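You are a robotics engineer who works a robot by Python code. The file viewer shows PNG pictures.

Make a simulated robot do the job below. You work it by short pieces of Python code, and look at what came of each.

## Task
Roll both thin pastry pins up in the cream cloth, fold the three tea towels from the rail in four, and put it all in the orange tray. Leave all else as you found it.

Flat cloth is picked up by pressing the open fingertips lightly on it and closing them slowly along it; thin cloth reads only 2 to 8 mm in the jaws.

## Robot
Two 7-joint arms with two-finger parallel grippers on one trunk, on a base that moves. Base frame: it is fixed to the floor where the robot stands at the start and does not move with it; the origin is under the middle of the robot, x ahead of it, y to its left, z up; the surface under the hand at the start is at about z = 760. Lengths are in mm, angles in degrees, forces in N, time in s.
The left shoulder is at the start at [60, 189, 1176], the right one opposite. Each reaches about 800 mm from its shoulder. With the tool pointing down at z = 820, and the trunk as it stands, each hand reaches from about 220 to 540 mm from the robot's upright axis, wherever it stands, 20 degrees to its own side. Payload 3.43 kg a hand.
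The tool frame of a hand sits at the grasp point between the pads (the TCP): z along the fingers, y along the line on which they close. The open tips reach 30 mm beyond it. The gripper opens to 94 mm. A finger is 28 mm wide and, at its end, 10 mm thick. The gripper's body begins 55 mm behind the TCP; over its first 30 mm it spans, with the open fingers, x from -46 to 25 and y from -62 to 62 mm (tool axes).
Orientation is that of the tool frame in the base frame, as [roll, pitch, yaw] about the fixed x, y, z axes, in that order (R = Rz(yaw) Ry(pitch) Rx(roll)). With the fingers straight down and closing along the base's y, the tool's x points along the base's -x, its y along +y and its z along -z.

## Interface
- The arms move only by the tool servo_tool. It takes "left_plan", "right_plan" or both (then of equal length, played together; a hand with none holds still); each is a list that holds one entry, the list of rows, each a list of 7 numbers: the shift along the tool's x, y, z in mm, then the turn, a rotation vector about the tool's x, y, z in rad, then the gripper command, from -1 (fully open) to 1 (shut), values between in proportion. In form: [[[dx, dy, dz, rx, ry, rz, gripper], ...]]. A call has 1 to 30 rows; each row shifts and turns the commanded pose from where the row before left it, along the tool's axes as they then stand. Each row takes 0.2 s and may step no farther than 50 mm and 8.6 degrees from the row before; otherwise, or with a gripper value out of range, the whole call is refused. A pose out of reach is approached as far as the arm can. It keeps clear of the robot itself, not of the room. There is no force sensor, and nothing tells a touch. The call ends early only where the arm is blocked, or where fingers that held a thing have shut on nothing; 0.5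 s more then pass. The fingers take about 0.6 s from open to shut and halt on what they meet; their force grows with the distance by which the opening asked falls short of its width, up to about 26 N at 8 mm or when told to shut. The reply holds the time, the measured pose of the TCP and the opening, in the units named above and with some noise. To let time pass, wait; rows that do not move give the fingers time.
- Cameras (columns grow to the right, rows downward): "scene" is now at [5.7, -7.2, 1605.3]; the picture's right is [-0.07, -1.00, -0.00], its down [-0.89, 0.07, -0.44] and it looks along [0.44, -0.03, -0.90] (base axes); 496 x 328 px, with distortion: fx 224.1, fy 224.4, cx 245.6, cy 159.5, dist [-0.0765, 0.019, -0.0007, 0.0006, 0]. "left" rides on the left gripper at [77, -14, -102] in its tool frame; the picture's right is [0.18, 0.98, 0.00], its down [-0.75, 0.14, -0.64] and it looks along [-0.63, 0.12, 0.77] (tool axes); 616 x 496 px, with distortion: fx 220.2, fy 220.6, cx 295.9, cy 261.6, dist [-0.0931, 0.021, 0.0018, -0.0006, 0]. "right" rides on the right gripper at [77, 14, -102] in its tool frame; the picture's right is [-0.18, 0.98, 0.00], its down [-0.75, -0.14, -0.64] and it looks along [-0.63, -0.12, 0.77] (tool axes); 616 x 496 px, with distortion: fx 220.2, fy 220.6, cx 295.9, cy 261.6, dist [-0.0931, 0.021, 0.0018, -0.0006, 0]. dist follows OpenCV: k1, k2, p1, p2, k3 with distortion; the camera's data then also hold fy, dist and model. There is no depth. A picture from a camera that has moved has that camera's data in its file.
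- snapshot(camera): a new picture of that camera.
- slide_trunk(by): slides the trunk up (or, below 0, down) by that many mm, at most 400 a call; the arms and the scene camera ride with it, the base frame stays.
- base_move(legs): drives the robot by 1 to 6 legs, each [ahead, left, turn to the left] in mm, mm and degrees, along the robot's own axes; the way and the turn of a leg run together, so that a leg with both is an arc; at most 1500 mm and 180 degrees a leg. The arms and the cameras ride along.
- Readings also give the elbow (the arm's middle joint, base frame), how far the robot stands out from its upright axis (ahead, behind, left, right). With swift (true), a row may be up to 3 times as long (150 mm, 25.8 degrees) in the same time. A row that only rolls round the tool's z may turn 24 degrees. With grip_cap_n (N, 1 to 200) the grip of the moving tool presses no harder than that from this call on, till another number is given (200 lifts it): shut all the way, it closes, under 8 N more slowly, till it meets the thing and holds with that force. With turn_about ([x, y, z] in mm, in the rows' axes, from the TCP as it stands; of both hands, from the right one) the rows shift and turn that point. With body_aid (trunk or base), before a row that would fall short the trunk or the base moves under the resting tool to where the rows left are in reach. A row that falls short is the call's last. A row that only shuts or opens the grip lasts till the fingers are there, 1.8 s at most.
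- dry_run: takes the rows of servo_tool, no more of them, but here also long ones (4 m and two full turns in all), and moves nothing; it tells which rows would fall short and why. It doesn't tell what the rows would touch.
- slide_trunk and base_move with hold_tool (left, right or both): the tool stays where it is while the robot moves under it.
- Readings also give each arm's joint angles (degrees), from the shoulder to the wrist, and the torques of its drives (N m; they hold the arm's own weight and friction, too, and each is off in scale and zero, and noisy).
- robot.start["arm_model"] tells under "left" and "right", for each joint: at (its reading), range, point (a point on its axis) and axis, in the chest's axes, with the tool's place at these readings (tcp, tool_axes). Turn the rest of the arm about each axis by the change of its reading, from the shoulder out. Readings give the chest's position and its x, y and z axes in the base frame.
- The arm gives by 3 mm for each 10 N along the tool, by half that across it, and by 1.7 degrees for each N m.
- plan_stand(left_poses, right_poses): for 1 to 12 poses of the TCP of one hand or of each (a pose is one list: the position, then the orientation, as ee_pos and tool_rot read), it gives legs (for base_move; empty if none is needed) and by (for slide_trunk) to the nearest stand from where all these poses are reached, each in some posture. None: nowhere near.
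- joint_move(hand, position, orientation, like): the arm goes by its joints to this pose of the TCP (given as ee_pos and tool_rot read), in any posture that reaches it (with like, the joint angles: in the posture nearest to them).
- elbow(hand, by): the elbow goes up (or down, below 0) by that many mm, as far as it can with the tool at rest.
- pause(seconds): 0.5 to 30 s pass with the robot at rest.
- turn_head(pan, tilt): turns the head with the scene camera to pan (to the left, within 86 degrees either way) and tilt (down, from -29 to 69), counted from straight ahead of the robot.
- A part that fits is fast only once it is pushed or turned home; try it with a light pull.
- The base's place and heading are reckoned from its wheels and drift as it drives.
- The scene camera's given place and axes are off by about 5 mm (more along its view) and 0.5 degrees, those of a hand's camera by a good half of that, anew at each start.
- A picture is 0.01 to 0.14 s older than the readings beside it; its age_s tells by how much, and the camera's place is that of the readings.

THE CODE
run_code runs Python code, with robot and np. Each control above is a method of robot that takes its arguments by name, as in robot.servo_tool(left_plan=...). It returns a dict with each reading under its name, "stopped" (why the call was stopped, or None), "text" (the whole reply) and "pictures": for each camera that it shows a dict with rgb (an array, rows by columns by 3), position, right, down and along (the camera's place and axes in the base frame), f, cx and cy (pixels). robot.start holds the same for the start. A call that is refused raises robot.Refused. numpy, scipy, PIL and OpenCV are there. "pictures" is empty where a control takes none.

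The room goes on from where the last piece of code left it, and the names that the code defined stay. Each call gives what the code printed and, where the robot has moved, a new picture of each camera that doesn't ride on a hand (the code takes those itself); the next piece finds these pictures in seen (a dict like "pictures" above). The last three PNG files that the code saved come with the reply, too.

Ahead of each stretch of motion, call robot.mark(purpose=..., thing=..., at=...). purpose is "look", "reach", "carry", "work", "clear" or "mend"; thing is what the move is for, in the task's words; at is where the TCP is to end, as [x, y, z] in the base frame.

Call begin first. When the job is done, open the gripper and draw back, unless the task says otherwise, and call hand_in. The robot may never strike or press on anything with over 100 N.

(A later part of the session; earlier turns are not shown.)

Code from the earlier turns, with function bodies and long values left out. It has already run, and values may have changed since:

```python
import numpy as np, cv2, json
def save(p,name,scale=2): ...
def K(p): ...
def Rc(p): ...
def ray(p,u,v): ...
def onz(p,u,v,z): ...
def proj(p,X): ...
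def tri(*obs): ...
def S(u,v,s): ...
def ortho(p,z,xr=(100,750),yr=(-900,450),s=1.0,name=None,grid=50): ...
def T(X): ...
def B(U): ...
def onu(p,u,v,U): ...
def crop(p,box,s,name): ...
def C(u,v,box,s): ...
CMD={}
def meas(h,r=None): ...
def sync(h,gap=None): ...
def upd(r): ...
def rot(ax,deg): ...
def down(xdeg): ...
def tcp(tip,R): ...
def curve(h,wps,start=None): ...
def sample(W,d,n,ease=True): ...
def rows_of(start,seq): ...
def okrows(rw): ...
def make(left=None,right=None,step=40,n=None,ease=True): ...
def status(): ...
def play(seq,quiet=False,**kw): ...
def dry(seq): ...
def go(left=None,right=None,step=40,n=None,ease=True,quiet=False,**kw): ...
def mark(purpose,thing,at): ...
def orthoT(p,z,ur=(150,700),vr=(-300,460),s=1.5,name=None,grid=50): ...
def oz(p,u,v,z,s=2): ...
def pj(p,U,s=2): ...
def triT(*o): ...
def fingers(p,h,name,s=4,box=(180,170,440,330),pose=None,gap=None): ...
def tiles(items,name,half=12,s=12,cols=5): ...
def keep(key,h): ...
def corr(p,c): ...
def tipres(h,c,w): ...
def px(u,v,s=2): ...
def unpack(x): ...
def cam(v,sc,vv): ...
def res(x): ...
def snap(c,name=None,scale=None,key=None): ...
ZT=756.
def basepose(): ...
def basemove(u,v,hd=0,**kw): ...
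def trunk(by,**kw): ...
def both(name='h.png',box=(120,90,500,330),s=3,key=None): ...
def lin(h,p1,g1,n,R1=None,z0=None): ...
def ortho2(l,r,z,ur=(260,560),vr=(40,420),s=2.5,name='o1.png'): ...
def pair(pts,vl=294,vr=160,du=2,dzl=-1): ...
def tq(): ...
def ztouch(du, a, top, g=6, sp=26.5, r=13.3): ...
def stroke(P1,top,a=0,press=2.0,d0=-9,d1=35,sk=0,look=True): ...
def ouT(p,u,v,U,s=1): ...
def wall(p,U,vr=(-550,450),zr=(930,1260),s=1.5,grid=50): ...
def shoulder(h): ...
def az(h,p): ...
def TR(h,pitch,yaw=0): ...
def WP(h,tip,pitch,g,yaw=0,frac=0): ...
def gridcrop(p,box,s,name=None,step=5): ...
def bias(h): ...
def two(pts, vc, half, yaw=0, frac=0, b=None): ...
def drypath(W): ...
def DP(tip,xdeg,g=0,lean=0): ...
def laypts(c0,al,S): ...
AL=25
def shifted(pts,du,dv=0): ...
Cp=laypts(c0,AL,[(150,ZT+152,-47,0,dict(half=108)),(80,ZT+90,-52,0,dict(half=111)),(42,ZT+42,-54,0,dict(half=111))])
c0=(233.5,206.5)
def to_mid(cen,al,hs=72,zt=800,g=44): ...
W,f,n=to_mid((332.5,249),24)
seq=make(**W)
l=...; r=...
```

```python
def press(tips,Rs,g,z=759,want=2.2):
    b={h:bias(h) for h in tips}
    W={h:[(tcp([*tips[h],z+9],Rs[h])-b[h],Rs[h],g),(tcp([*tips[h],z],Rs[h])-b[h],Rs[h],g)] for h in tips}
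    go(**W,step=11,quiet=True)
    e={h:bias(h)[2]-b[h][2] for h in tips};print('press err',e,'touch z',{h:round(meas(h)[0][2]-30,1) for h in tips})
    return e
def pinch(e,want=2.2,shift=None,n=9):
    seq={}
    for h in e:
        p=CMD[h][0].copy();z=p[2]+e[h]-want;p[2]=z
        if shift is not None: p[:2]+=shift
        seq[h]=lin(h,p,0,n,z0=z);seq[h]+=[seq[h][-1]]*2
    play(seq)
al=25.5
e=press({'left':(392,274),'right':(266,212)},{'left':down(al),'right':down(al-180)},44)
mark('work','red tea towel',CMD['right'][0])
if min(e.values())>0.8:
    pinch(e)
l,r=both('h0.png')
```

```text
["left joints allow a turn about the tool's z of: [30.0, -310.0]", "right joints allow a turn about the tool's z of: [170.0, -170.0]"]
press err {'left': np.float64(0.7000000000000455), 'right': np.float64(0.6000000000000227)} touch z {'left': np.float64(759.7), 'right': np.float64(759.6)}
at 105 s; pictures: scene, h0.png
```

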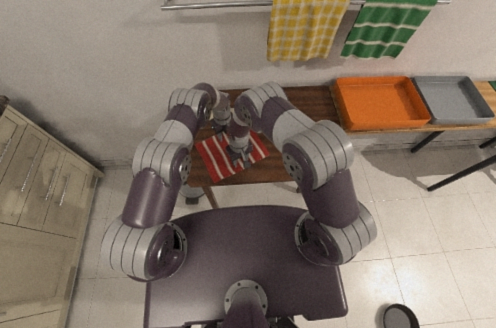

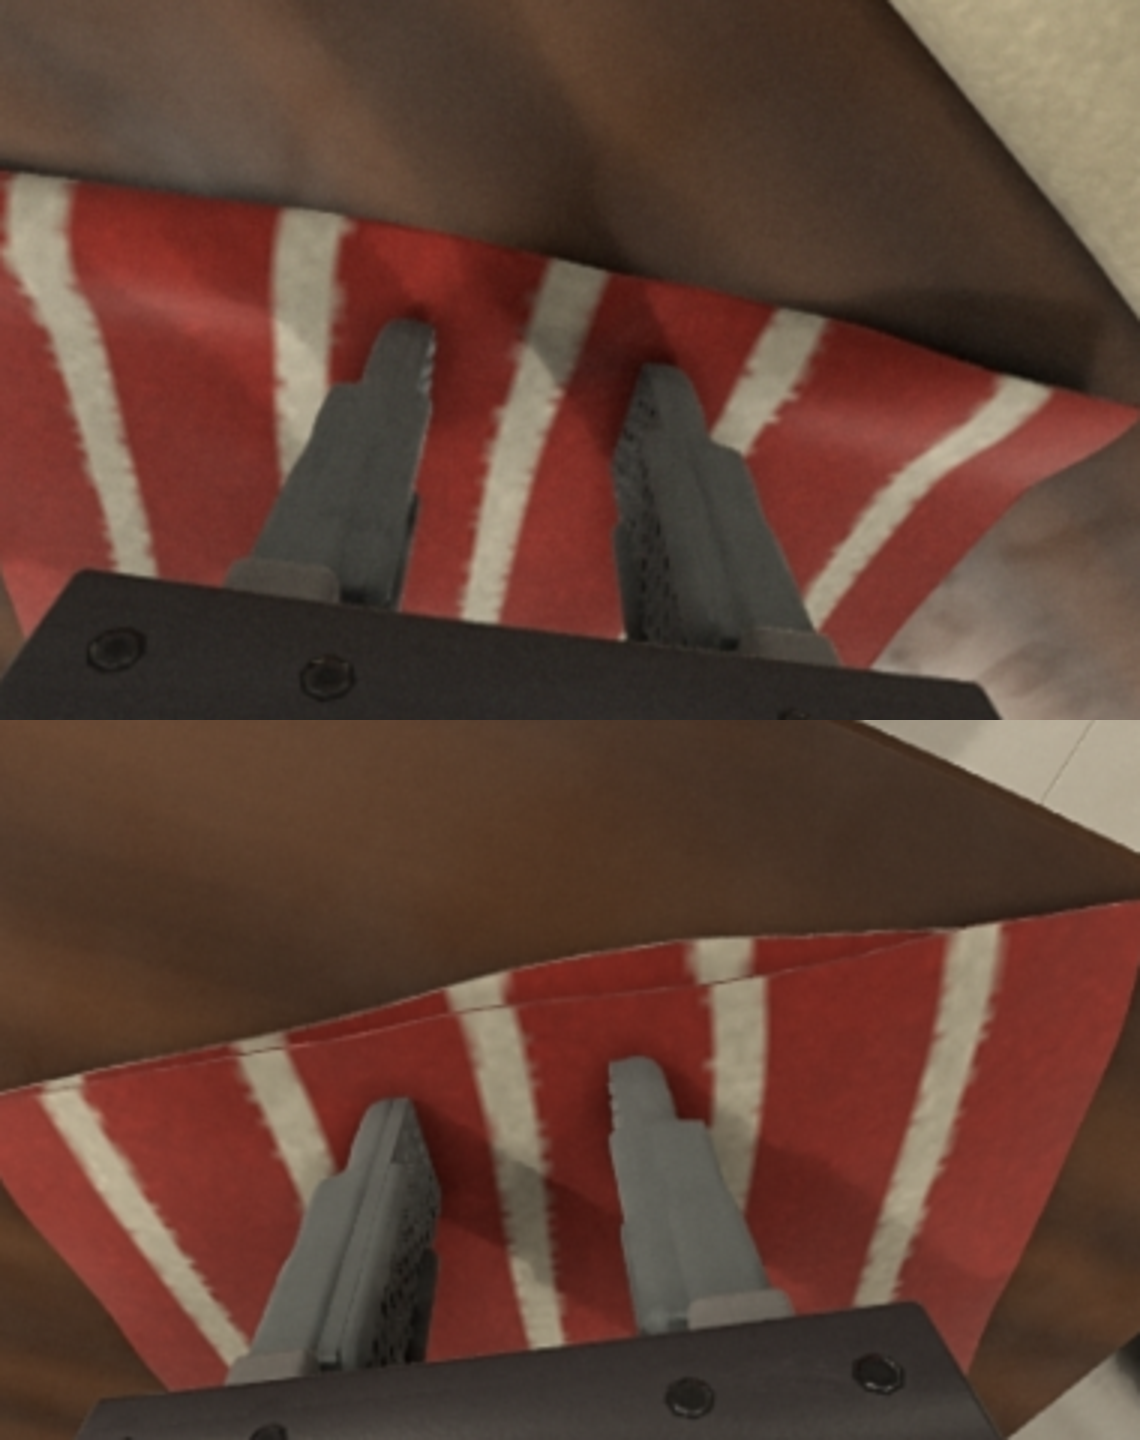

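```python
pinch(e,want=2.4)
l,r=both('h0.png')
```

```text
["left joints allow a turn about the tool's z of: [30.0, -310.0]", "right joints allow a turn about the tool's z of: [170.0, -170.0]"]
left tcp [391.9  273.36 789.6 ] err [0.65 0.31 1.6 ] aerr 0.1 gap 3.8 q [-16.6, 77.5, 8.2, 56.5, -0.2, 37.5, -137.9]
right tcp [267.61 212.35 791.7 ] err [1.8  1.33 4.4 ] aerr 0.4 gap 7.3 q [-25.3, 48.4, 44.4, 67.2, -0.4, 19.5, 0.2]
t 108.8 base [-158.61  228.77] -16.5 chest z 1176.7
at 109 s; pictures: scene, h0.png
```

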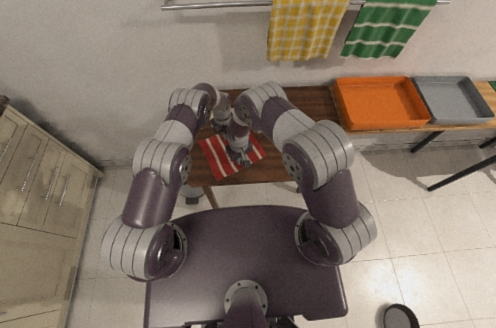

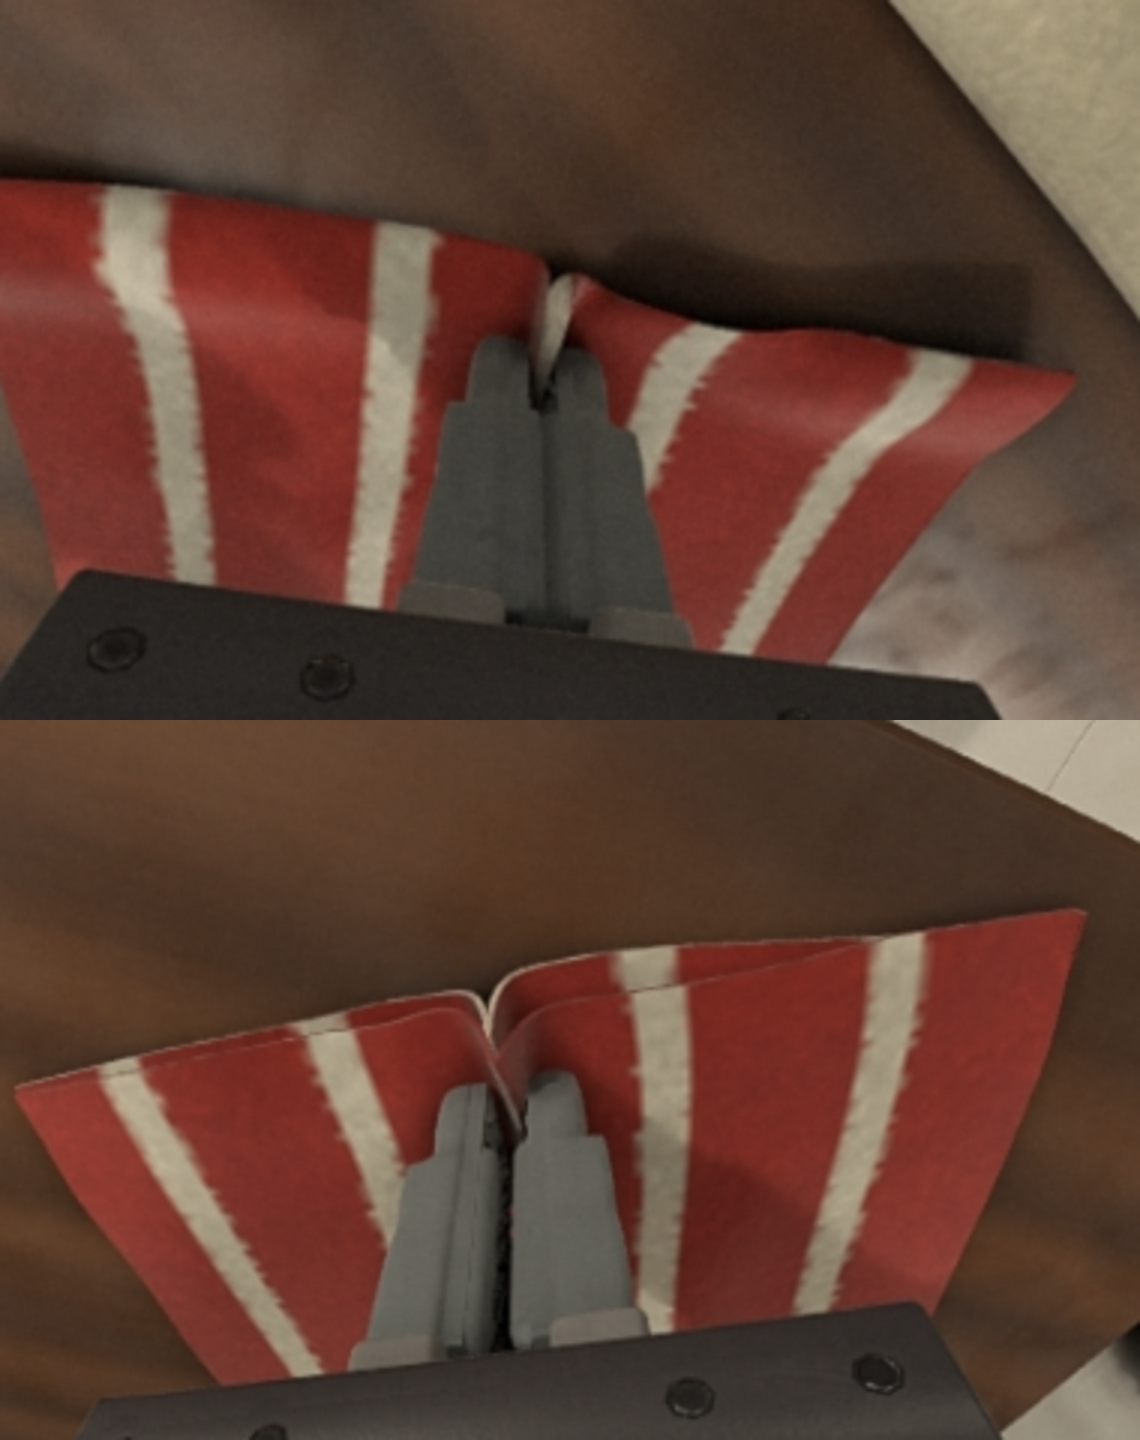

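```python
def tipc(h): return CMD[h][0]+30*CMD[h][1][:,2]
def rigid(steps):
    # steps: (centre of the two tips, turn about z from now, tilt about the pair's line (<0: fingers point ahead), gap)
    c=(tipc('left')+tipc('right'))/2;ax=tipc('left')-tipc('right');ax[2]=0;W={'left':[],'right':[]}
    for cen,yaw,tilt,g in steps:
        Q=rot('z',yaw)@rot(ax,tilt)
        for h in W:
            o=tipc(h)-c;o[2]=0;R=Q@CMD[h][1];W[h].append((tcp(np.array(cen)+rot('z',yaw)@o,R),R,g))
    return W
c=(tipc('left')+tipc('right'))/2
W=rigid([((c[0],c[1],830),0,0,0),((c[0]+8,c[1]+6,890),8,0,0),((395,285,900),45,-2,0),((466,306,890),64.0,-6,0)])
seq=make(**W,step=25)
if 'every row' in dry(seq):
    mark('work','red tea towel',W['right'][-1][0]);play(seq)
    l=snap('left','l.png',1.5);r=snap('right','r.png',1.5);sc_=snap('scene');crop(sc_,(160,70,330,200),7,'c1.png')
```

```text
19 rows: right hand would fall short: row 19 (row 19: joint 6 at its end (1 is at the shoulder); short by 5.0 mm and 1.0 degrees; no clear posture reaches the last pose from here; it does with the base 71.0 mm ahead and 71.0 to the left; with body_aid the robot looks for a place from which the rows are in reach)
at 109 s; pictures: scene
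```

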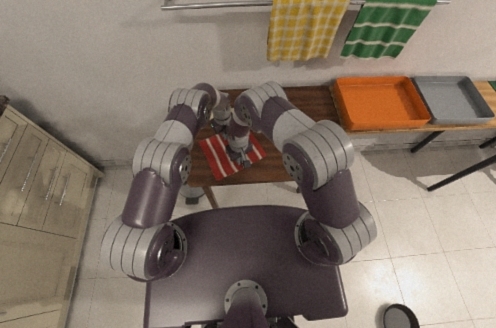

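```python
W=rigid([((c[0],c[1],830),0,0,0),((c[0]+6,c[1]+5,886),8,0,0),((375,280,895),42,-3,0),((422,304,888),64.0,-8,0)])
seq=make(**W,step=25)
if 'every row' in dry(seq):
    mark('work','red tea towel',W['right'][-1][0]);play(seq)
    l=snap('left','l.png',1.5);r=snap('right','r.png',1.5);sc_=snap('scene');crop(sc_,(160,70,330,200),7,'c1.png')
```

```text
19 rows: every row is in reach
["left joints allow a turn about the tool's z of: [90.0, -250.0]", "right joints allow a turn about the tool's z of: [230.0, -100.0]"]
left tcp [418.22 374.29 917.5 ] err [ 0.78  0.35 -0.21] aerr 0.4 gap 3.4 q [-5.5, 53.1, 12.4, 74.3, -2.2, 32.3, -83.5]
right tcp [418.73 234.9  917.2 ] err [ 0.52  0.89 -0.51] aerr 0.2 gap 4.0 q [-21.8, 54.2, 24.4, 50.9, -4.6, 43.2, -64.4]
t 113.1 base [-158.61  228.77] -16.5 chest z 1176.7
at 114 s; pictures: scene, l.png, r.png, c1.png
```

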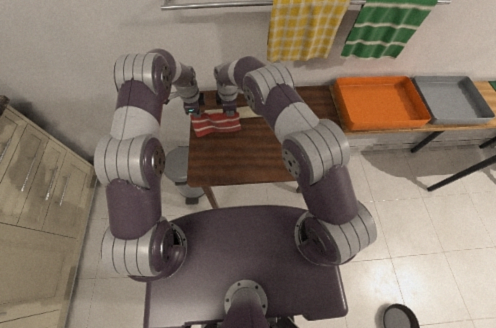

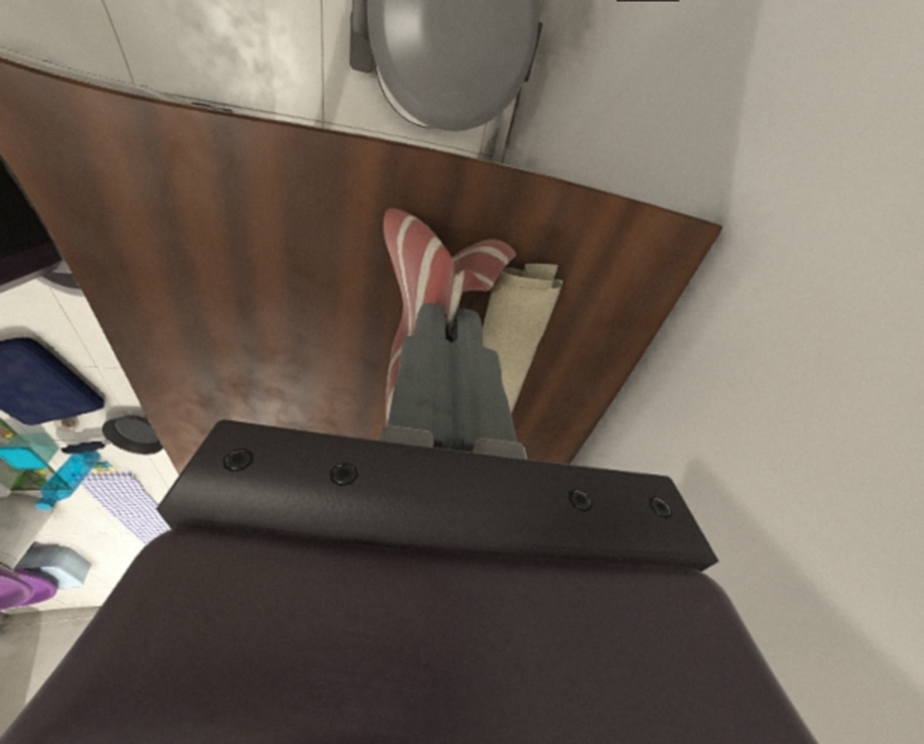

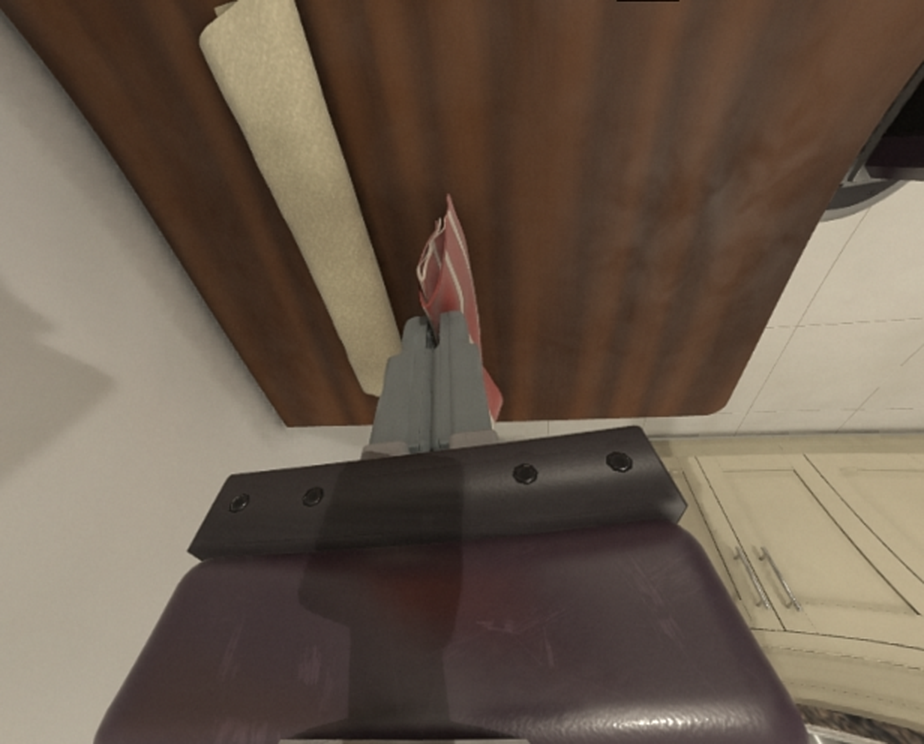

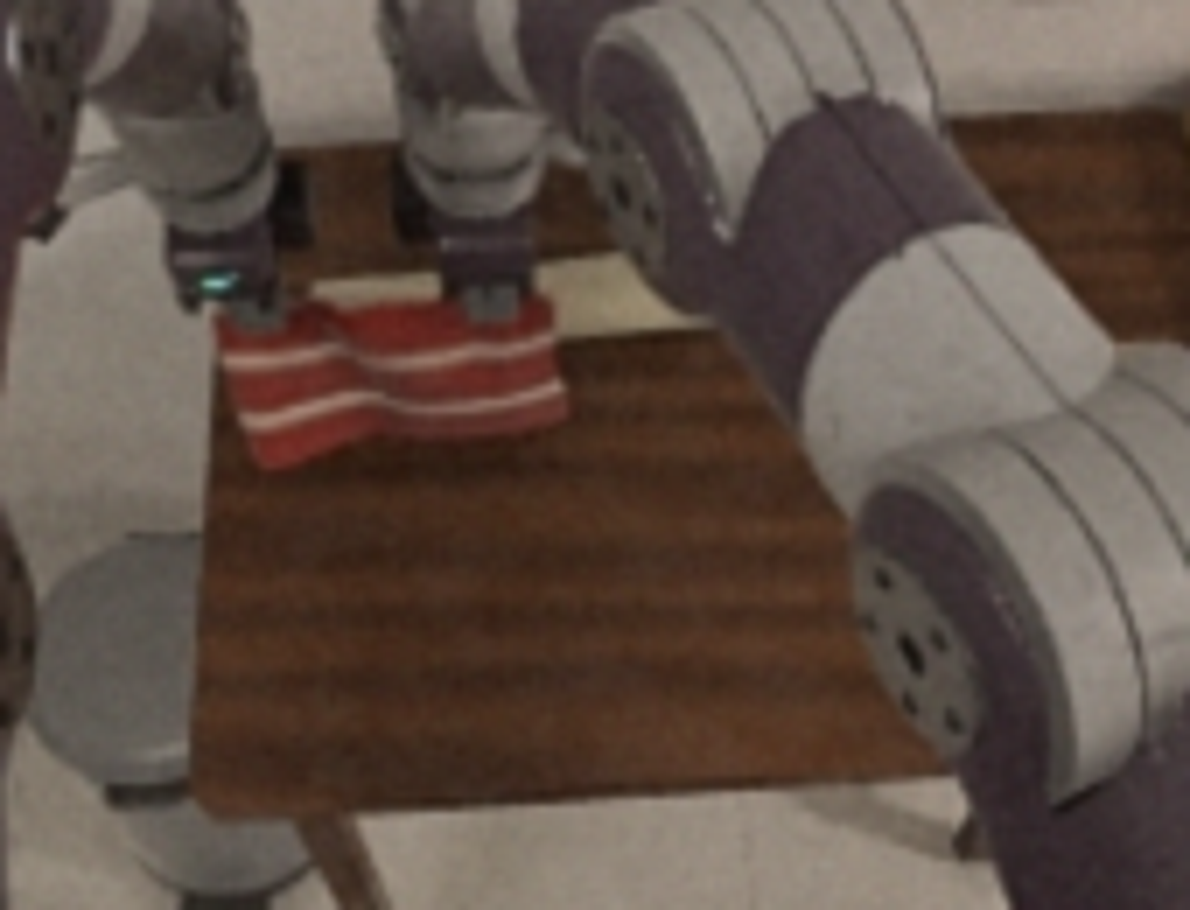

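```python
W=rigid([((404,304,867),0,-1,0),((352,304,838),0,-3,0),((300,304,797),0,-5,0),((264,304,769),0,-5,0)])
seq=make(**W,step=16)
if 'every row' in dry(seq):
    mark('work','red tea towel',W['right'][-1][0]);play(seq)
    l,r=both('h0.png',box=(100,60,560,330),s=2.6)
```

```text
14 rows: every row is in reach
["left joints allow a turn about the tool's z of: [250.0, -240.0]", "right joints allow a turn about the tool's z of: [210.0, -240.0]"]
left tcp [257.77 374.43 798.4 ] err [0.91 0.5  0.17] aerr 0.5 gap 3.4 q [-8.4, 22.6, 81.9, 59.9, -36.1, 3.7, -46.7]
right tcp [259.29 235.86 799.7 ] err [1.65 1.86 1.47] aerr 0.3 gap 4.4 q [-32.1, 34.8, 66.3, 59.2, -39.6, 10.7, -18.8]
t 117.3 base [-158.61  228.77] -16.5 chest z 1176.7
at 117 s; pictures: scene, h0.png
```

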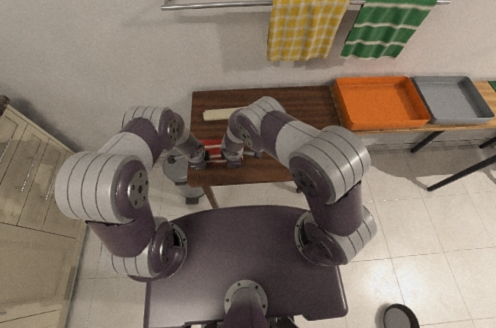

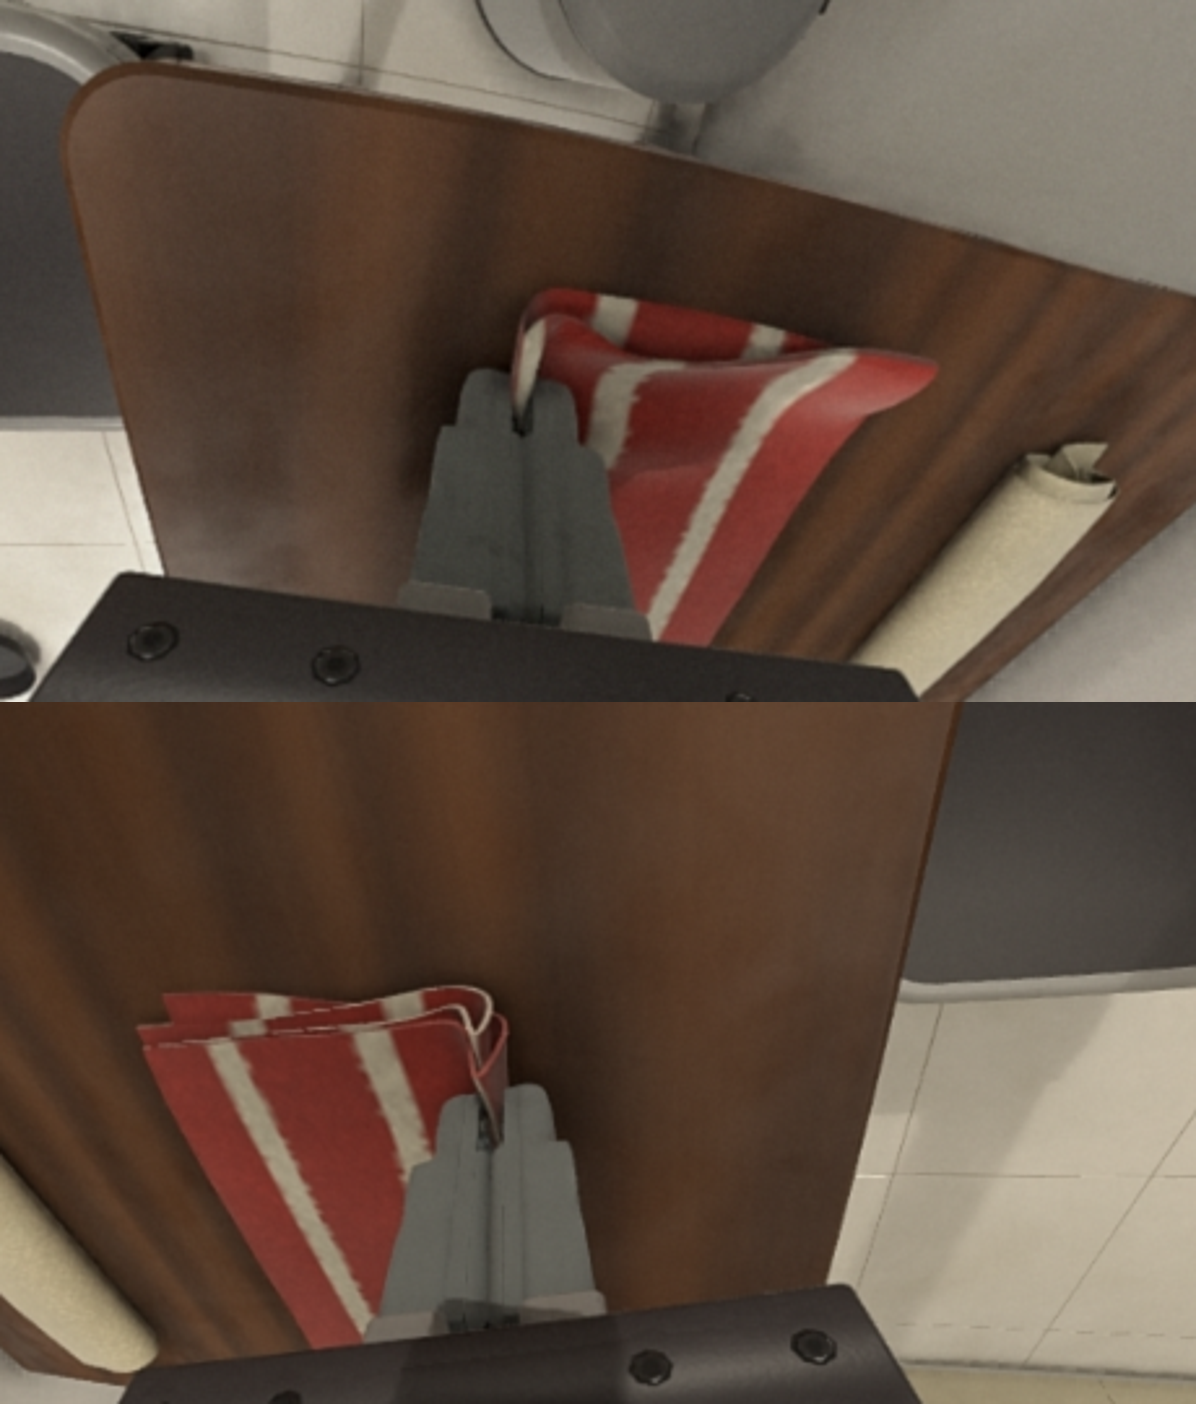

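```python
W=rigid([((254,304,770),0,0,22)]);mark('clear','red tea towel',W['right'][-1][0]+[0,0,70]);go(**W,n=2,quiet=True)
W=rigid([((234,304,775),0,0,28),((232,304,800),0,0,34),((275,304,850),0,0,40)]);go(**W,step=22)
l,r=both('h0.png',box=(100,60,560,330),s=2.6);ortho2(l,r,ZT+6,(200,420),(160,440),3)
sc_=snap('scene');orthoT(sc_,ZT+5,(150,560),(100,460),2.5,'o2.png')
```

```text
["left joints allow a turn about the tool's z of: [250.0, -240.0]", "right joints allow a turn about the tool's z of: [210.0, -250.0]"]
["left joints allow a turn about the tool's z of: [250.0, -250.0]", "right joints allow a turn about the tool's z of: [220.0, -190.0]"]
left tcp [267.45 375.21 879.2 ] err [-0.42  1.28 -0.03] aerr 0.2 gap 40.4 q [-7.8, 18.7, 57.8, 87.6, -30.6, 3.5, -52.6]
right tcp [268.25 235.17 878.9 ] err [-0.38  1.18 -0.33] aerr 0.2 gap 40.6 q [-31.3, 25.5, 54.8, 75.8, -28.1, 14.1, -31.3]
t 120.3 base [-158.61  228.77] -16.5 chest z 1176.8
at 120 s; pictures: scene, h0.png, o1.png, o2.png
```

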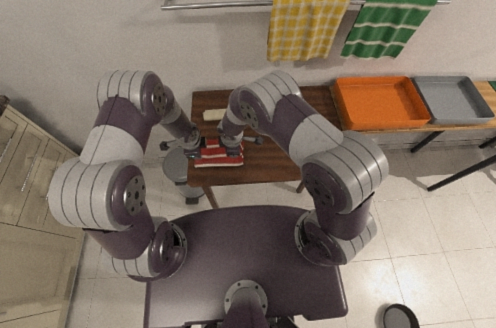

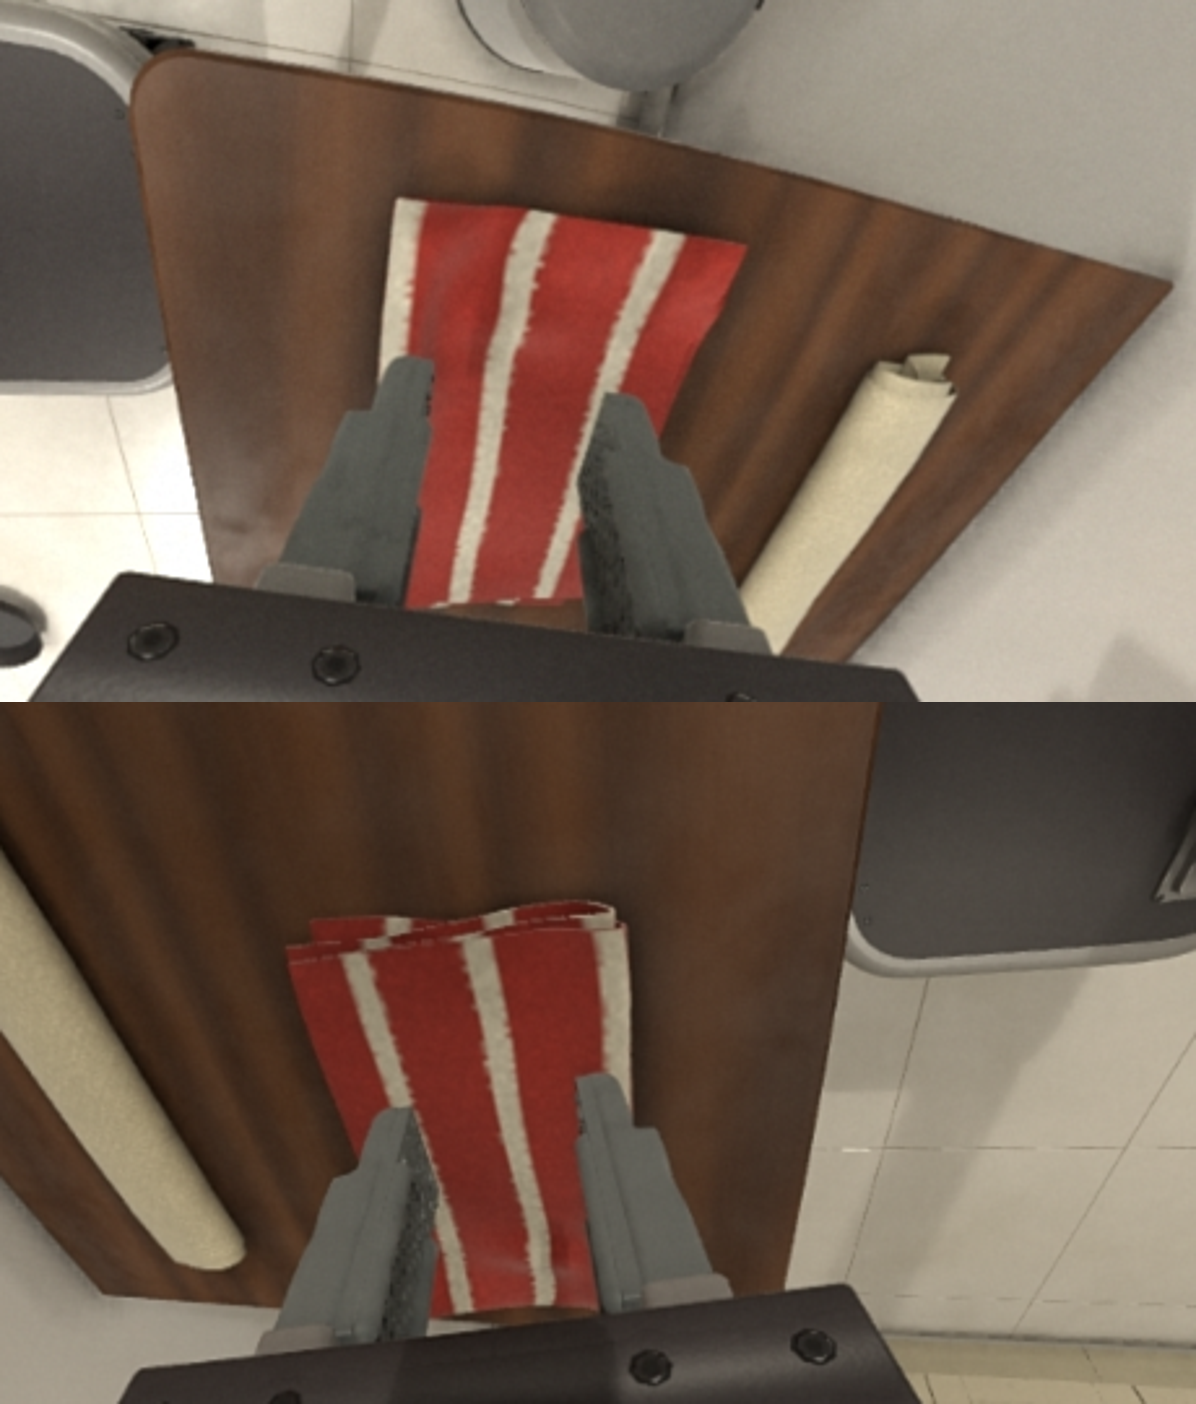

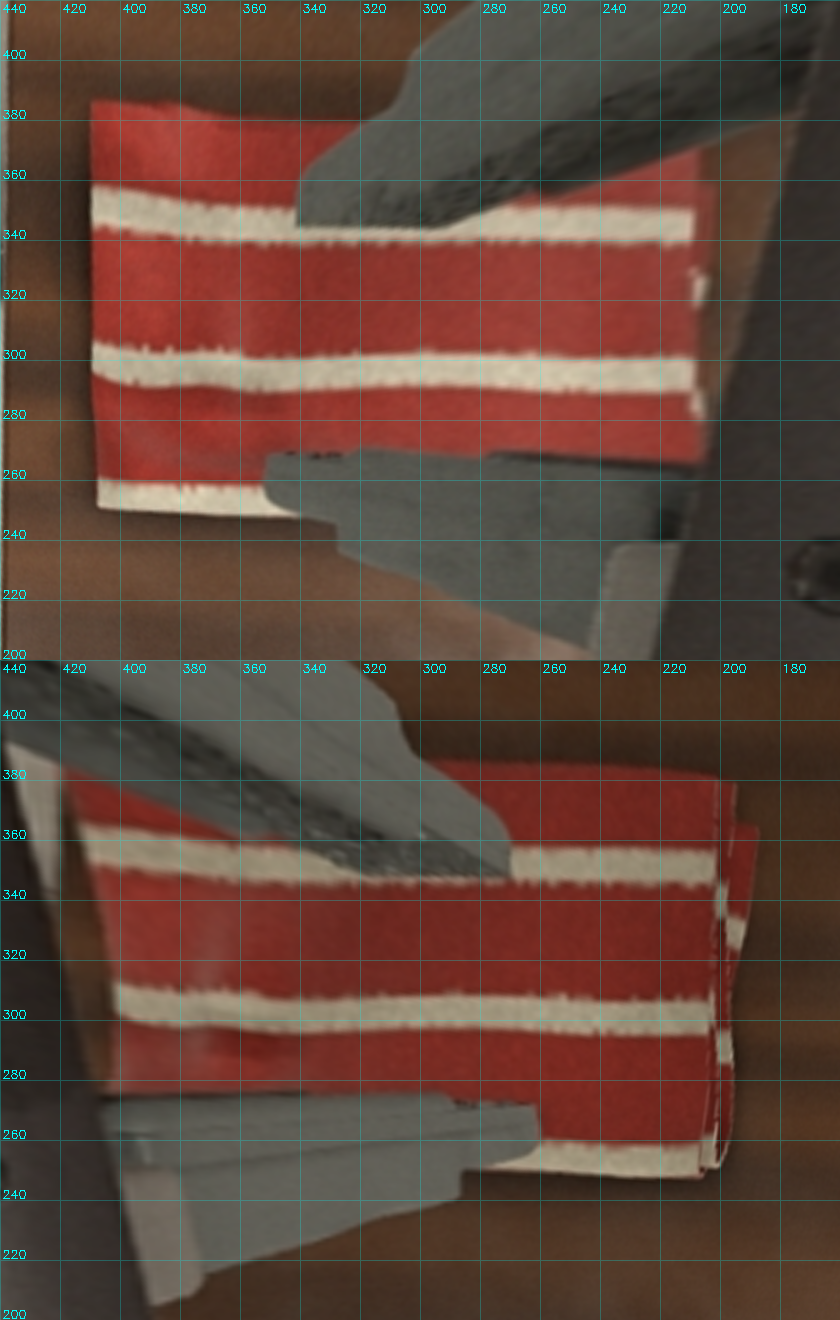

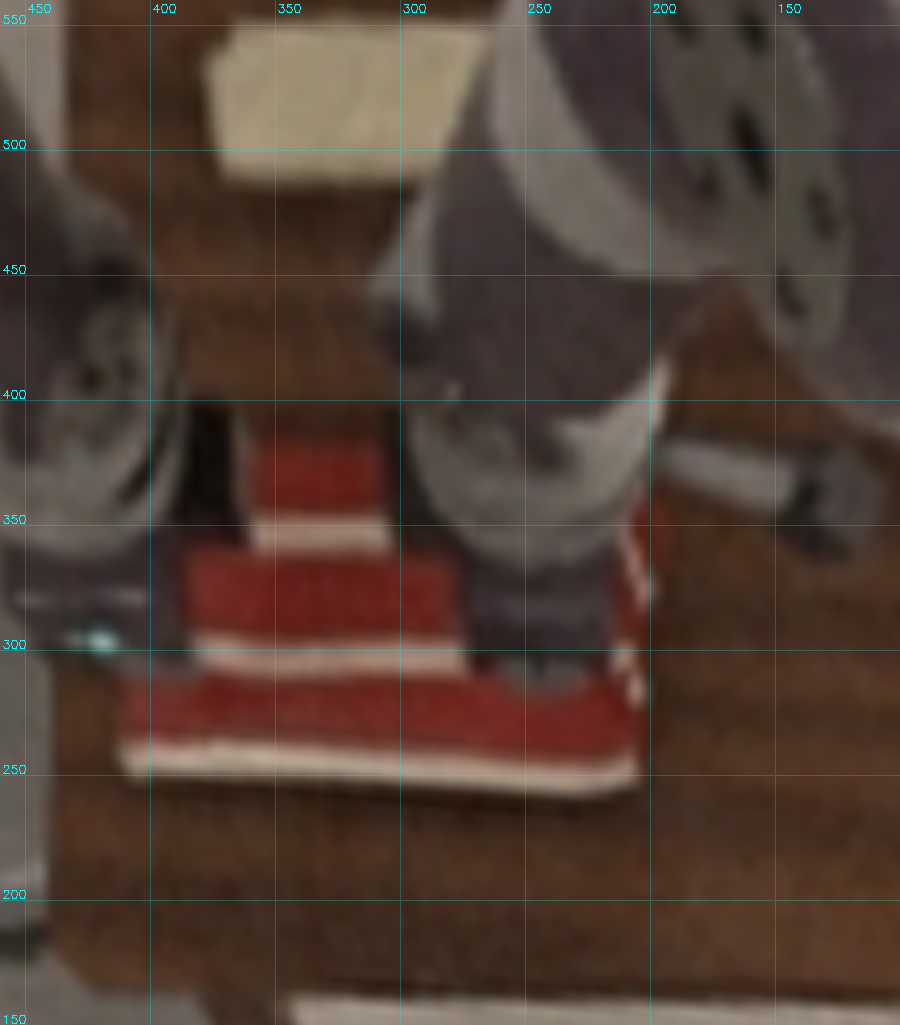

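```python
mark('reach','yellow tea towel',[530,-140,950])
r=basemove(-77,-45)
def to_hem(vl,vr,zt=962):
    W={}
    for h,v1 in(('left',vl),('right',vr)):
        p0=tipc(h);p1=np.array([555,v1,zt])
        f=lambda t,dz=0:p0+(p1-p0)*t+[0,0,dz]
        W[h]=[WP(h,f(.2),-74,44,frac=1),WP(h,f(.42),-55,46,frac=1),WP(h,f(.65),-28,48,frac=1),WP(h,f(.85),5,52,frac=.8),WP(h,p1,35,56,frac=.4)]
    return W
W=to_hem(58,-142);seq=make(**W)
if 'every row' in dry(seq):
    play(seq)
    l=snap('left','l.png',key='l20');r=snap('right','r.png',key='r20');sc_=snap('scene',key='s20');gridcrop(sc_,(175,55,285,90),13,'c1.png')
```

```text
leg [  81.6 -273.8    0. ] None
left tcp [352.74 103.13 878.5 ] err [0. 0. 0.] aerr 0.0 gap 40.4 q [-7.9, 18.9, 57.9, 87.4, -30.6, 3.5, -52.6]
right tcp [353.1  -36.83 878.6 ] err [0. 0. 0.] aerr 0.0 gap 40.6 q [-31.3, 25.5, 54.8, 75.8, -28.2, 14.1, -31.2]
t 122.7 base [-71.29 -41.35] -16.5 chest z 1176.6
19 rows: every row is in reach
["left joints allow a turn about the tool's z of: [80.0, -260.0]", "right joints allow a turn about the tool's z of: [260.0, -80.0]"]
left tcp [530.36  59.79 944.5 ] err [-0.12  0.25 -0.29] aerr 0.2 gap 55.4 q [-11.5, 82.5, 57.5, 14.2, 6.3, -99.6, -93.4]
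right tcp [ 529.97 -143.8   944.9 ] err [-0.51 -0.29  0.11] aerr 0.3 gap 55.4 q [-11.5, 83.5, 44.3, 33.4, 6.8, -106.8, -92.9]
t 127.1 base [-71.26 -41.45] -16.5 chest z 1179.7
at 127 s; pictures: scene, l.png, r.png, c1.png
```

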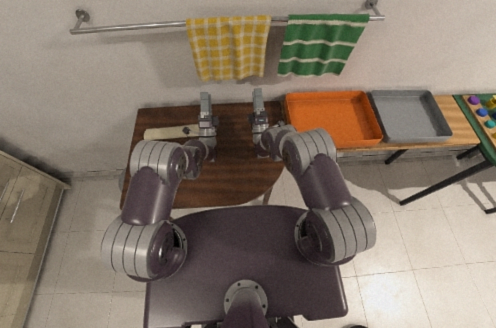

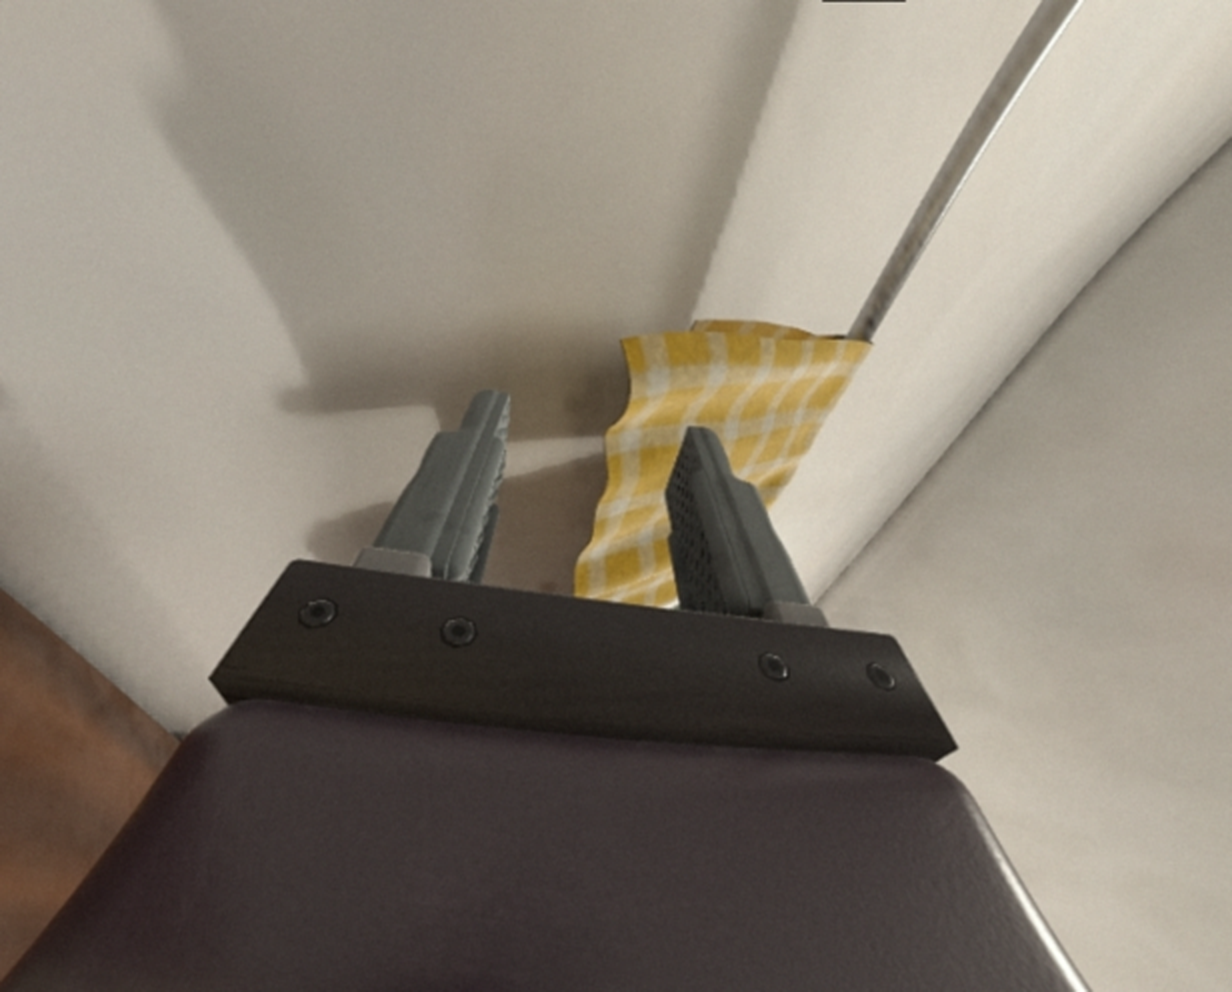

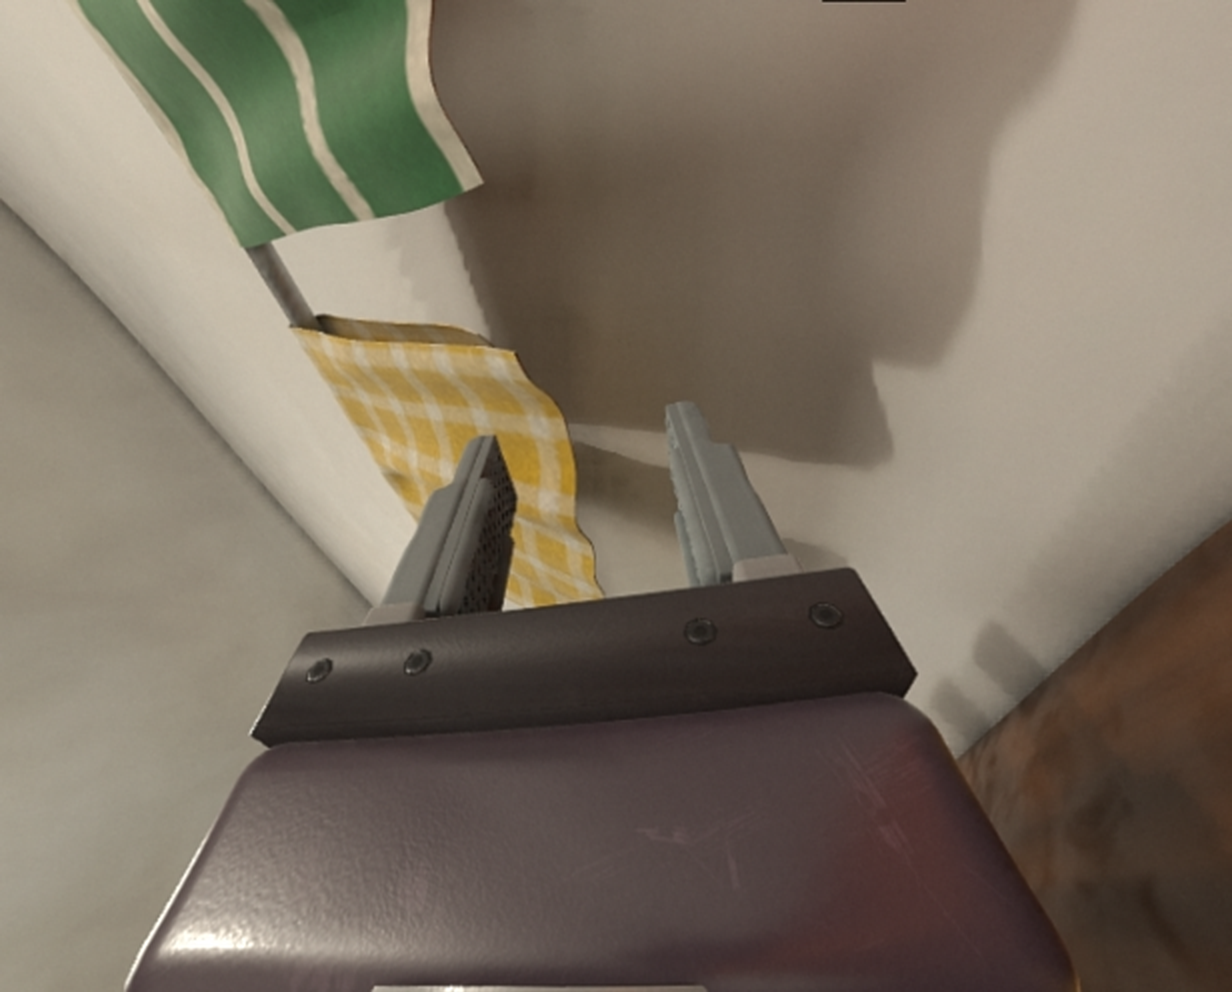

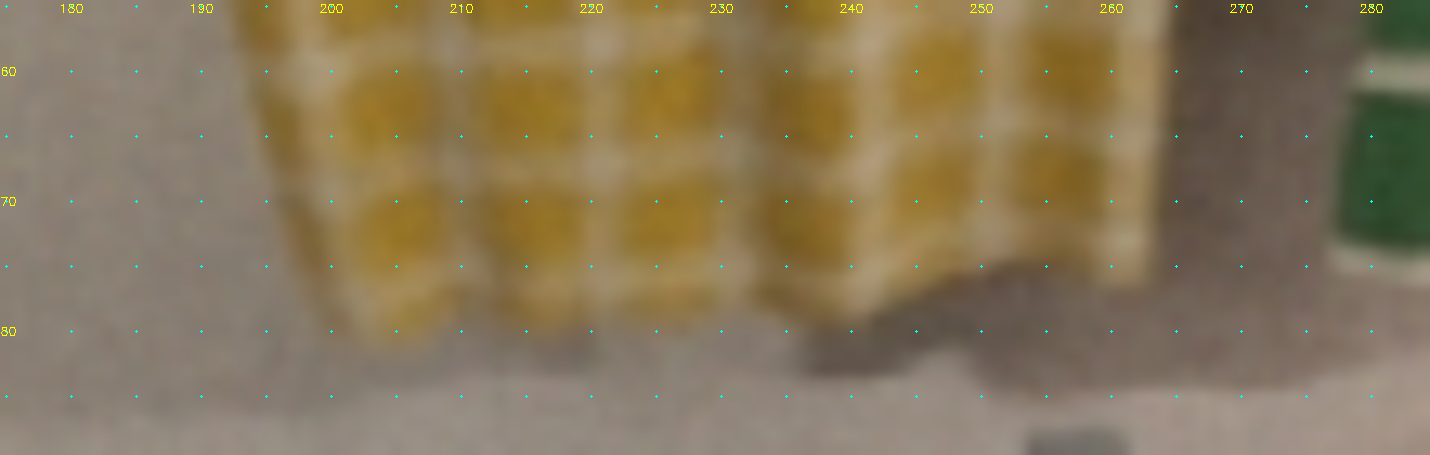

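```python
a=triT((l,622,340,2),(sc_,199.3,79.3,1));b=triT((r,516,351,2),(sc_,262.6,76.5,1));print(a,b)
print(triT((l,608,430,2),(sc_,210,77.5,1)),triT((r,562,412,2),(sc_,251,74.6,1)))
print([oz(l,*q,a[0][2]) for q in[(622,340),(630,375),(628,400),(608,430)]],[oz(r,*q,b[0][2]) for q in[(516,351),(530,380),(550,397),(562,412)]])
print('green L',triT((r,483,183,2),(sc_,276.8,75.5,1)))
```

```text
(array([592.5 ,  77.47, 997.2 ]), [0.0, 0.0]) (array([ 579.11, -166.06, 1004.4 ]), [2.2, 2.2])
(array([ 591.97,   35.59, 1002.9 ]), [0.1, 0.1]) (array([ 594.74, -125.87, 1005.  ]), [5.4, 5.4])
[array([592.56,  77.39, 997.2 ]), array([582.88,  67.58, 997.2 ]), array([579.93,  58.28, 997.2 ]), array([586.1 ,  40.19, 997.2 ])] [array([ 578.76, -168.49, 1004.4 ]), array([ 580.99, -154.94, 1004.4 ]), array([ 589.01, -142.65, 1004.4 ]), array([ 593.48, -132.5 , 1004.4 ])]
green L (array([ 584.32, -221.67,  999.6 ]), [1.8, 1.8])
at 127 s; pictures: none, as the robot has not moved
```

```python
def grab_hem(GL,GR,thing):
    G={'left':np.array(GL,float)-bias('left'),'right':np.array(GR,float)-bias('right')}
    W={h:[WP(h,G[h],35,56,frac=.3)] for h in G}
    mark('reach',thing,W['right'][-1][0])
    go(**W,step=25,quiet=True)
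    go(left=[(None,None,0)],right=[(None,None,0)],n=5,ease=False,quiet=True);go(left=[(None,None,0)],right=[(None,None,0)],n=1)
    return both('h1.png')
l,r=grab_hem((597,56,1024),(600,-145,1029),'yellow tea towel')
```

```text
["left joints allow a turn about the tool's z of: [70.0, -260.0]", "right joints allow a turn about the tool's z of: [260.0, -70.0]"]
["left joints allow a turn about the tool's z of: [70.0, -260.0]", "right joints allow a turn about the tool's z of: [260.0, -70.0]"]
["left joints allow a turn about the tool's z of: [70.0, -260.0]", "right joints allow a turn about the tool's z of: [260.0, -70.0]"]
left tcp [ 572.64   57.19 1006.9 ] err [ 0.07  0.34 -0.19] aerr 0.3 gap 2.0 q [-11.1, 71.9, 58.4, 17.3, 6.7, -93.0, -94.4]
right tcp [ 575.54 -145.22 1011.4 ] err [-0.41  0.52 -0.29] aerr 0.4 gap 2.0 q [-10.5, 72.4, 44.2, 38.0, 6.6, -99.7, -93.7]
t 131.1 base [-71.26 -41.45] -16.5 chest z 1179.6
at 131 s; pictures: scene, h1.png
```

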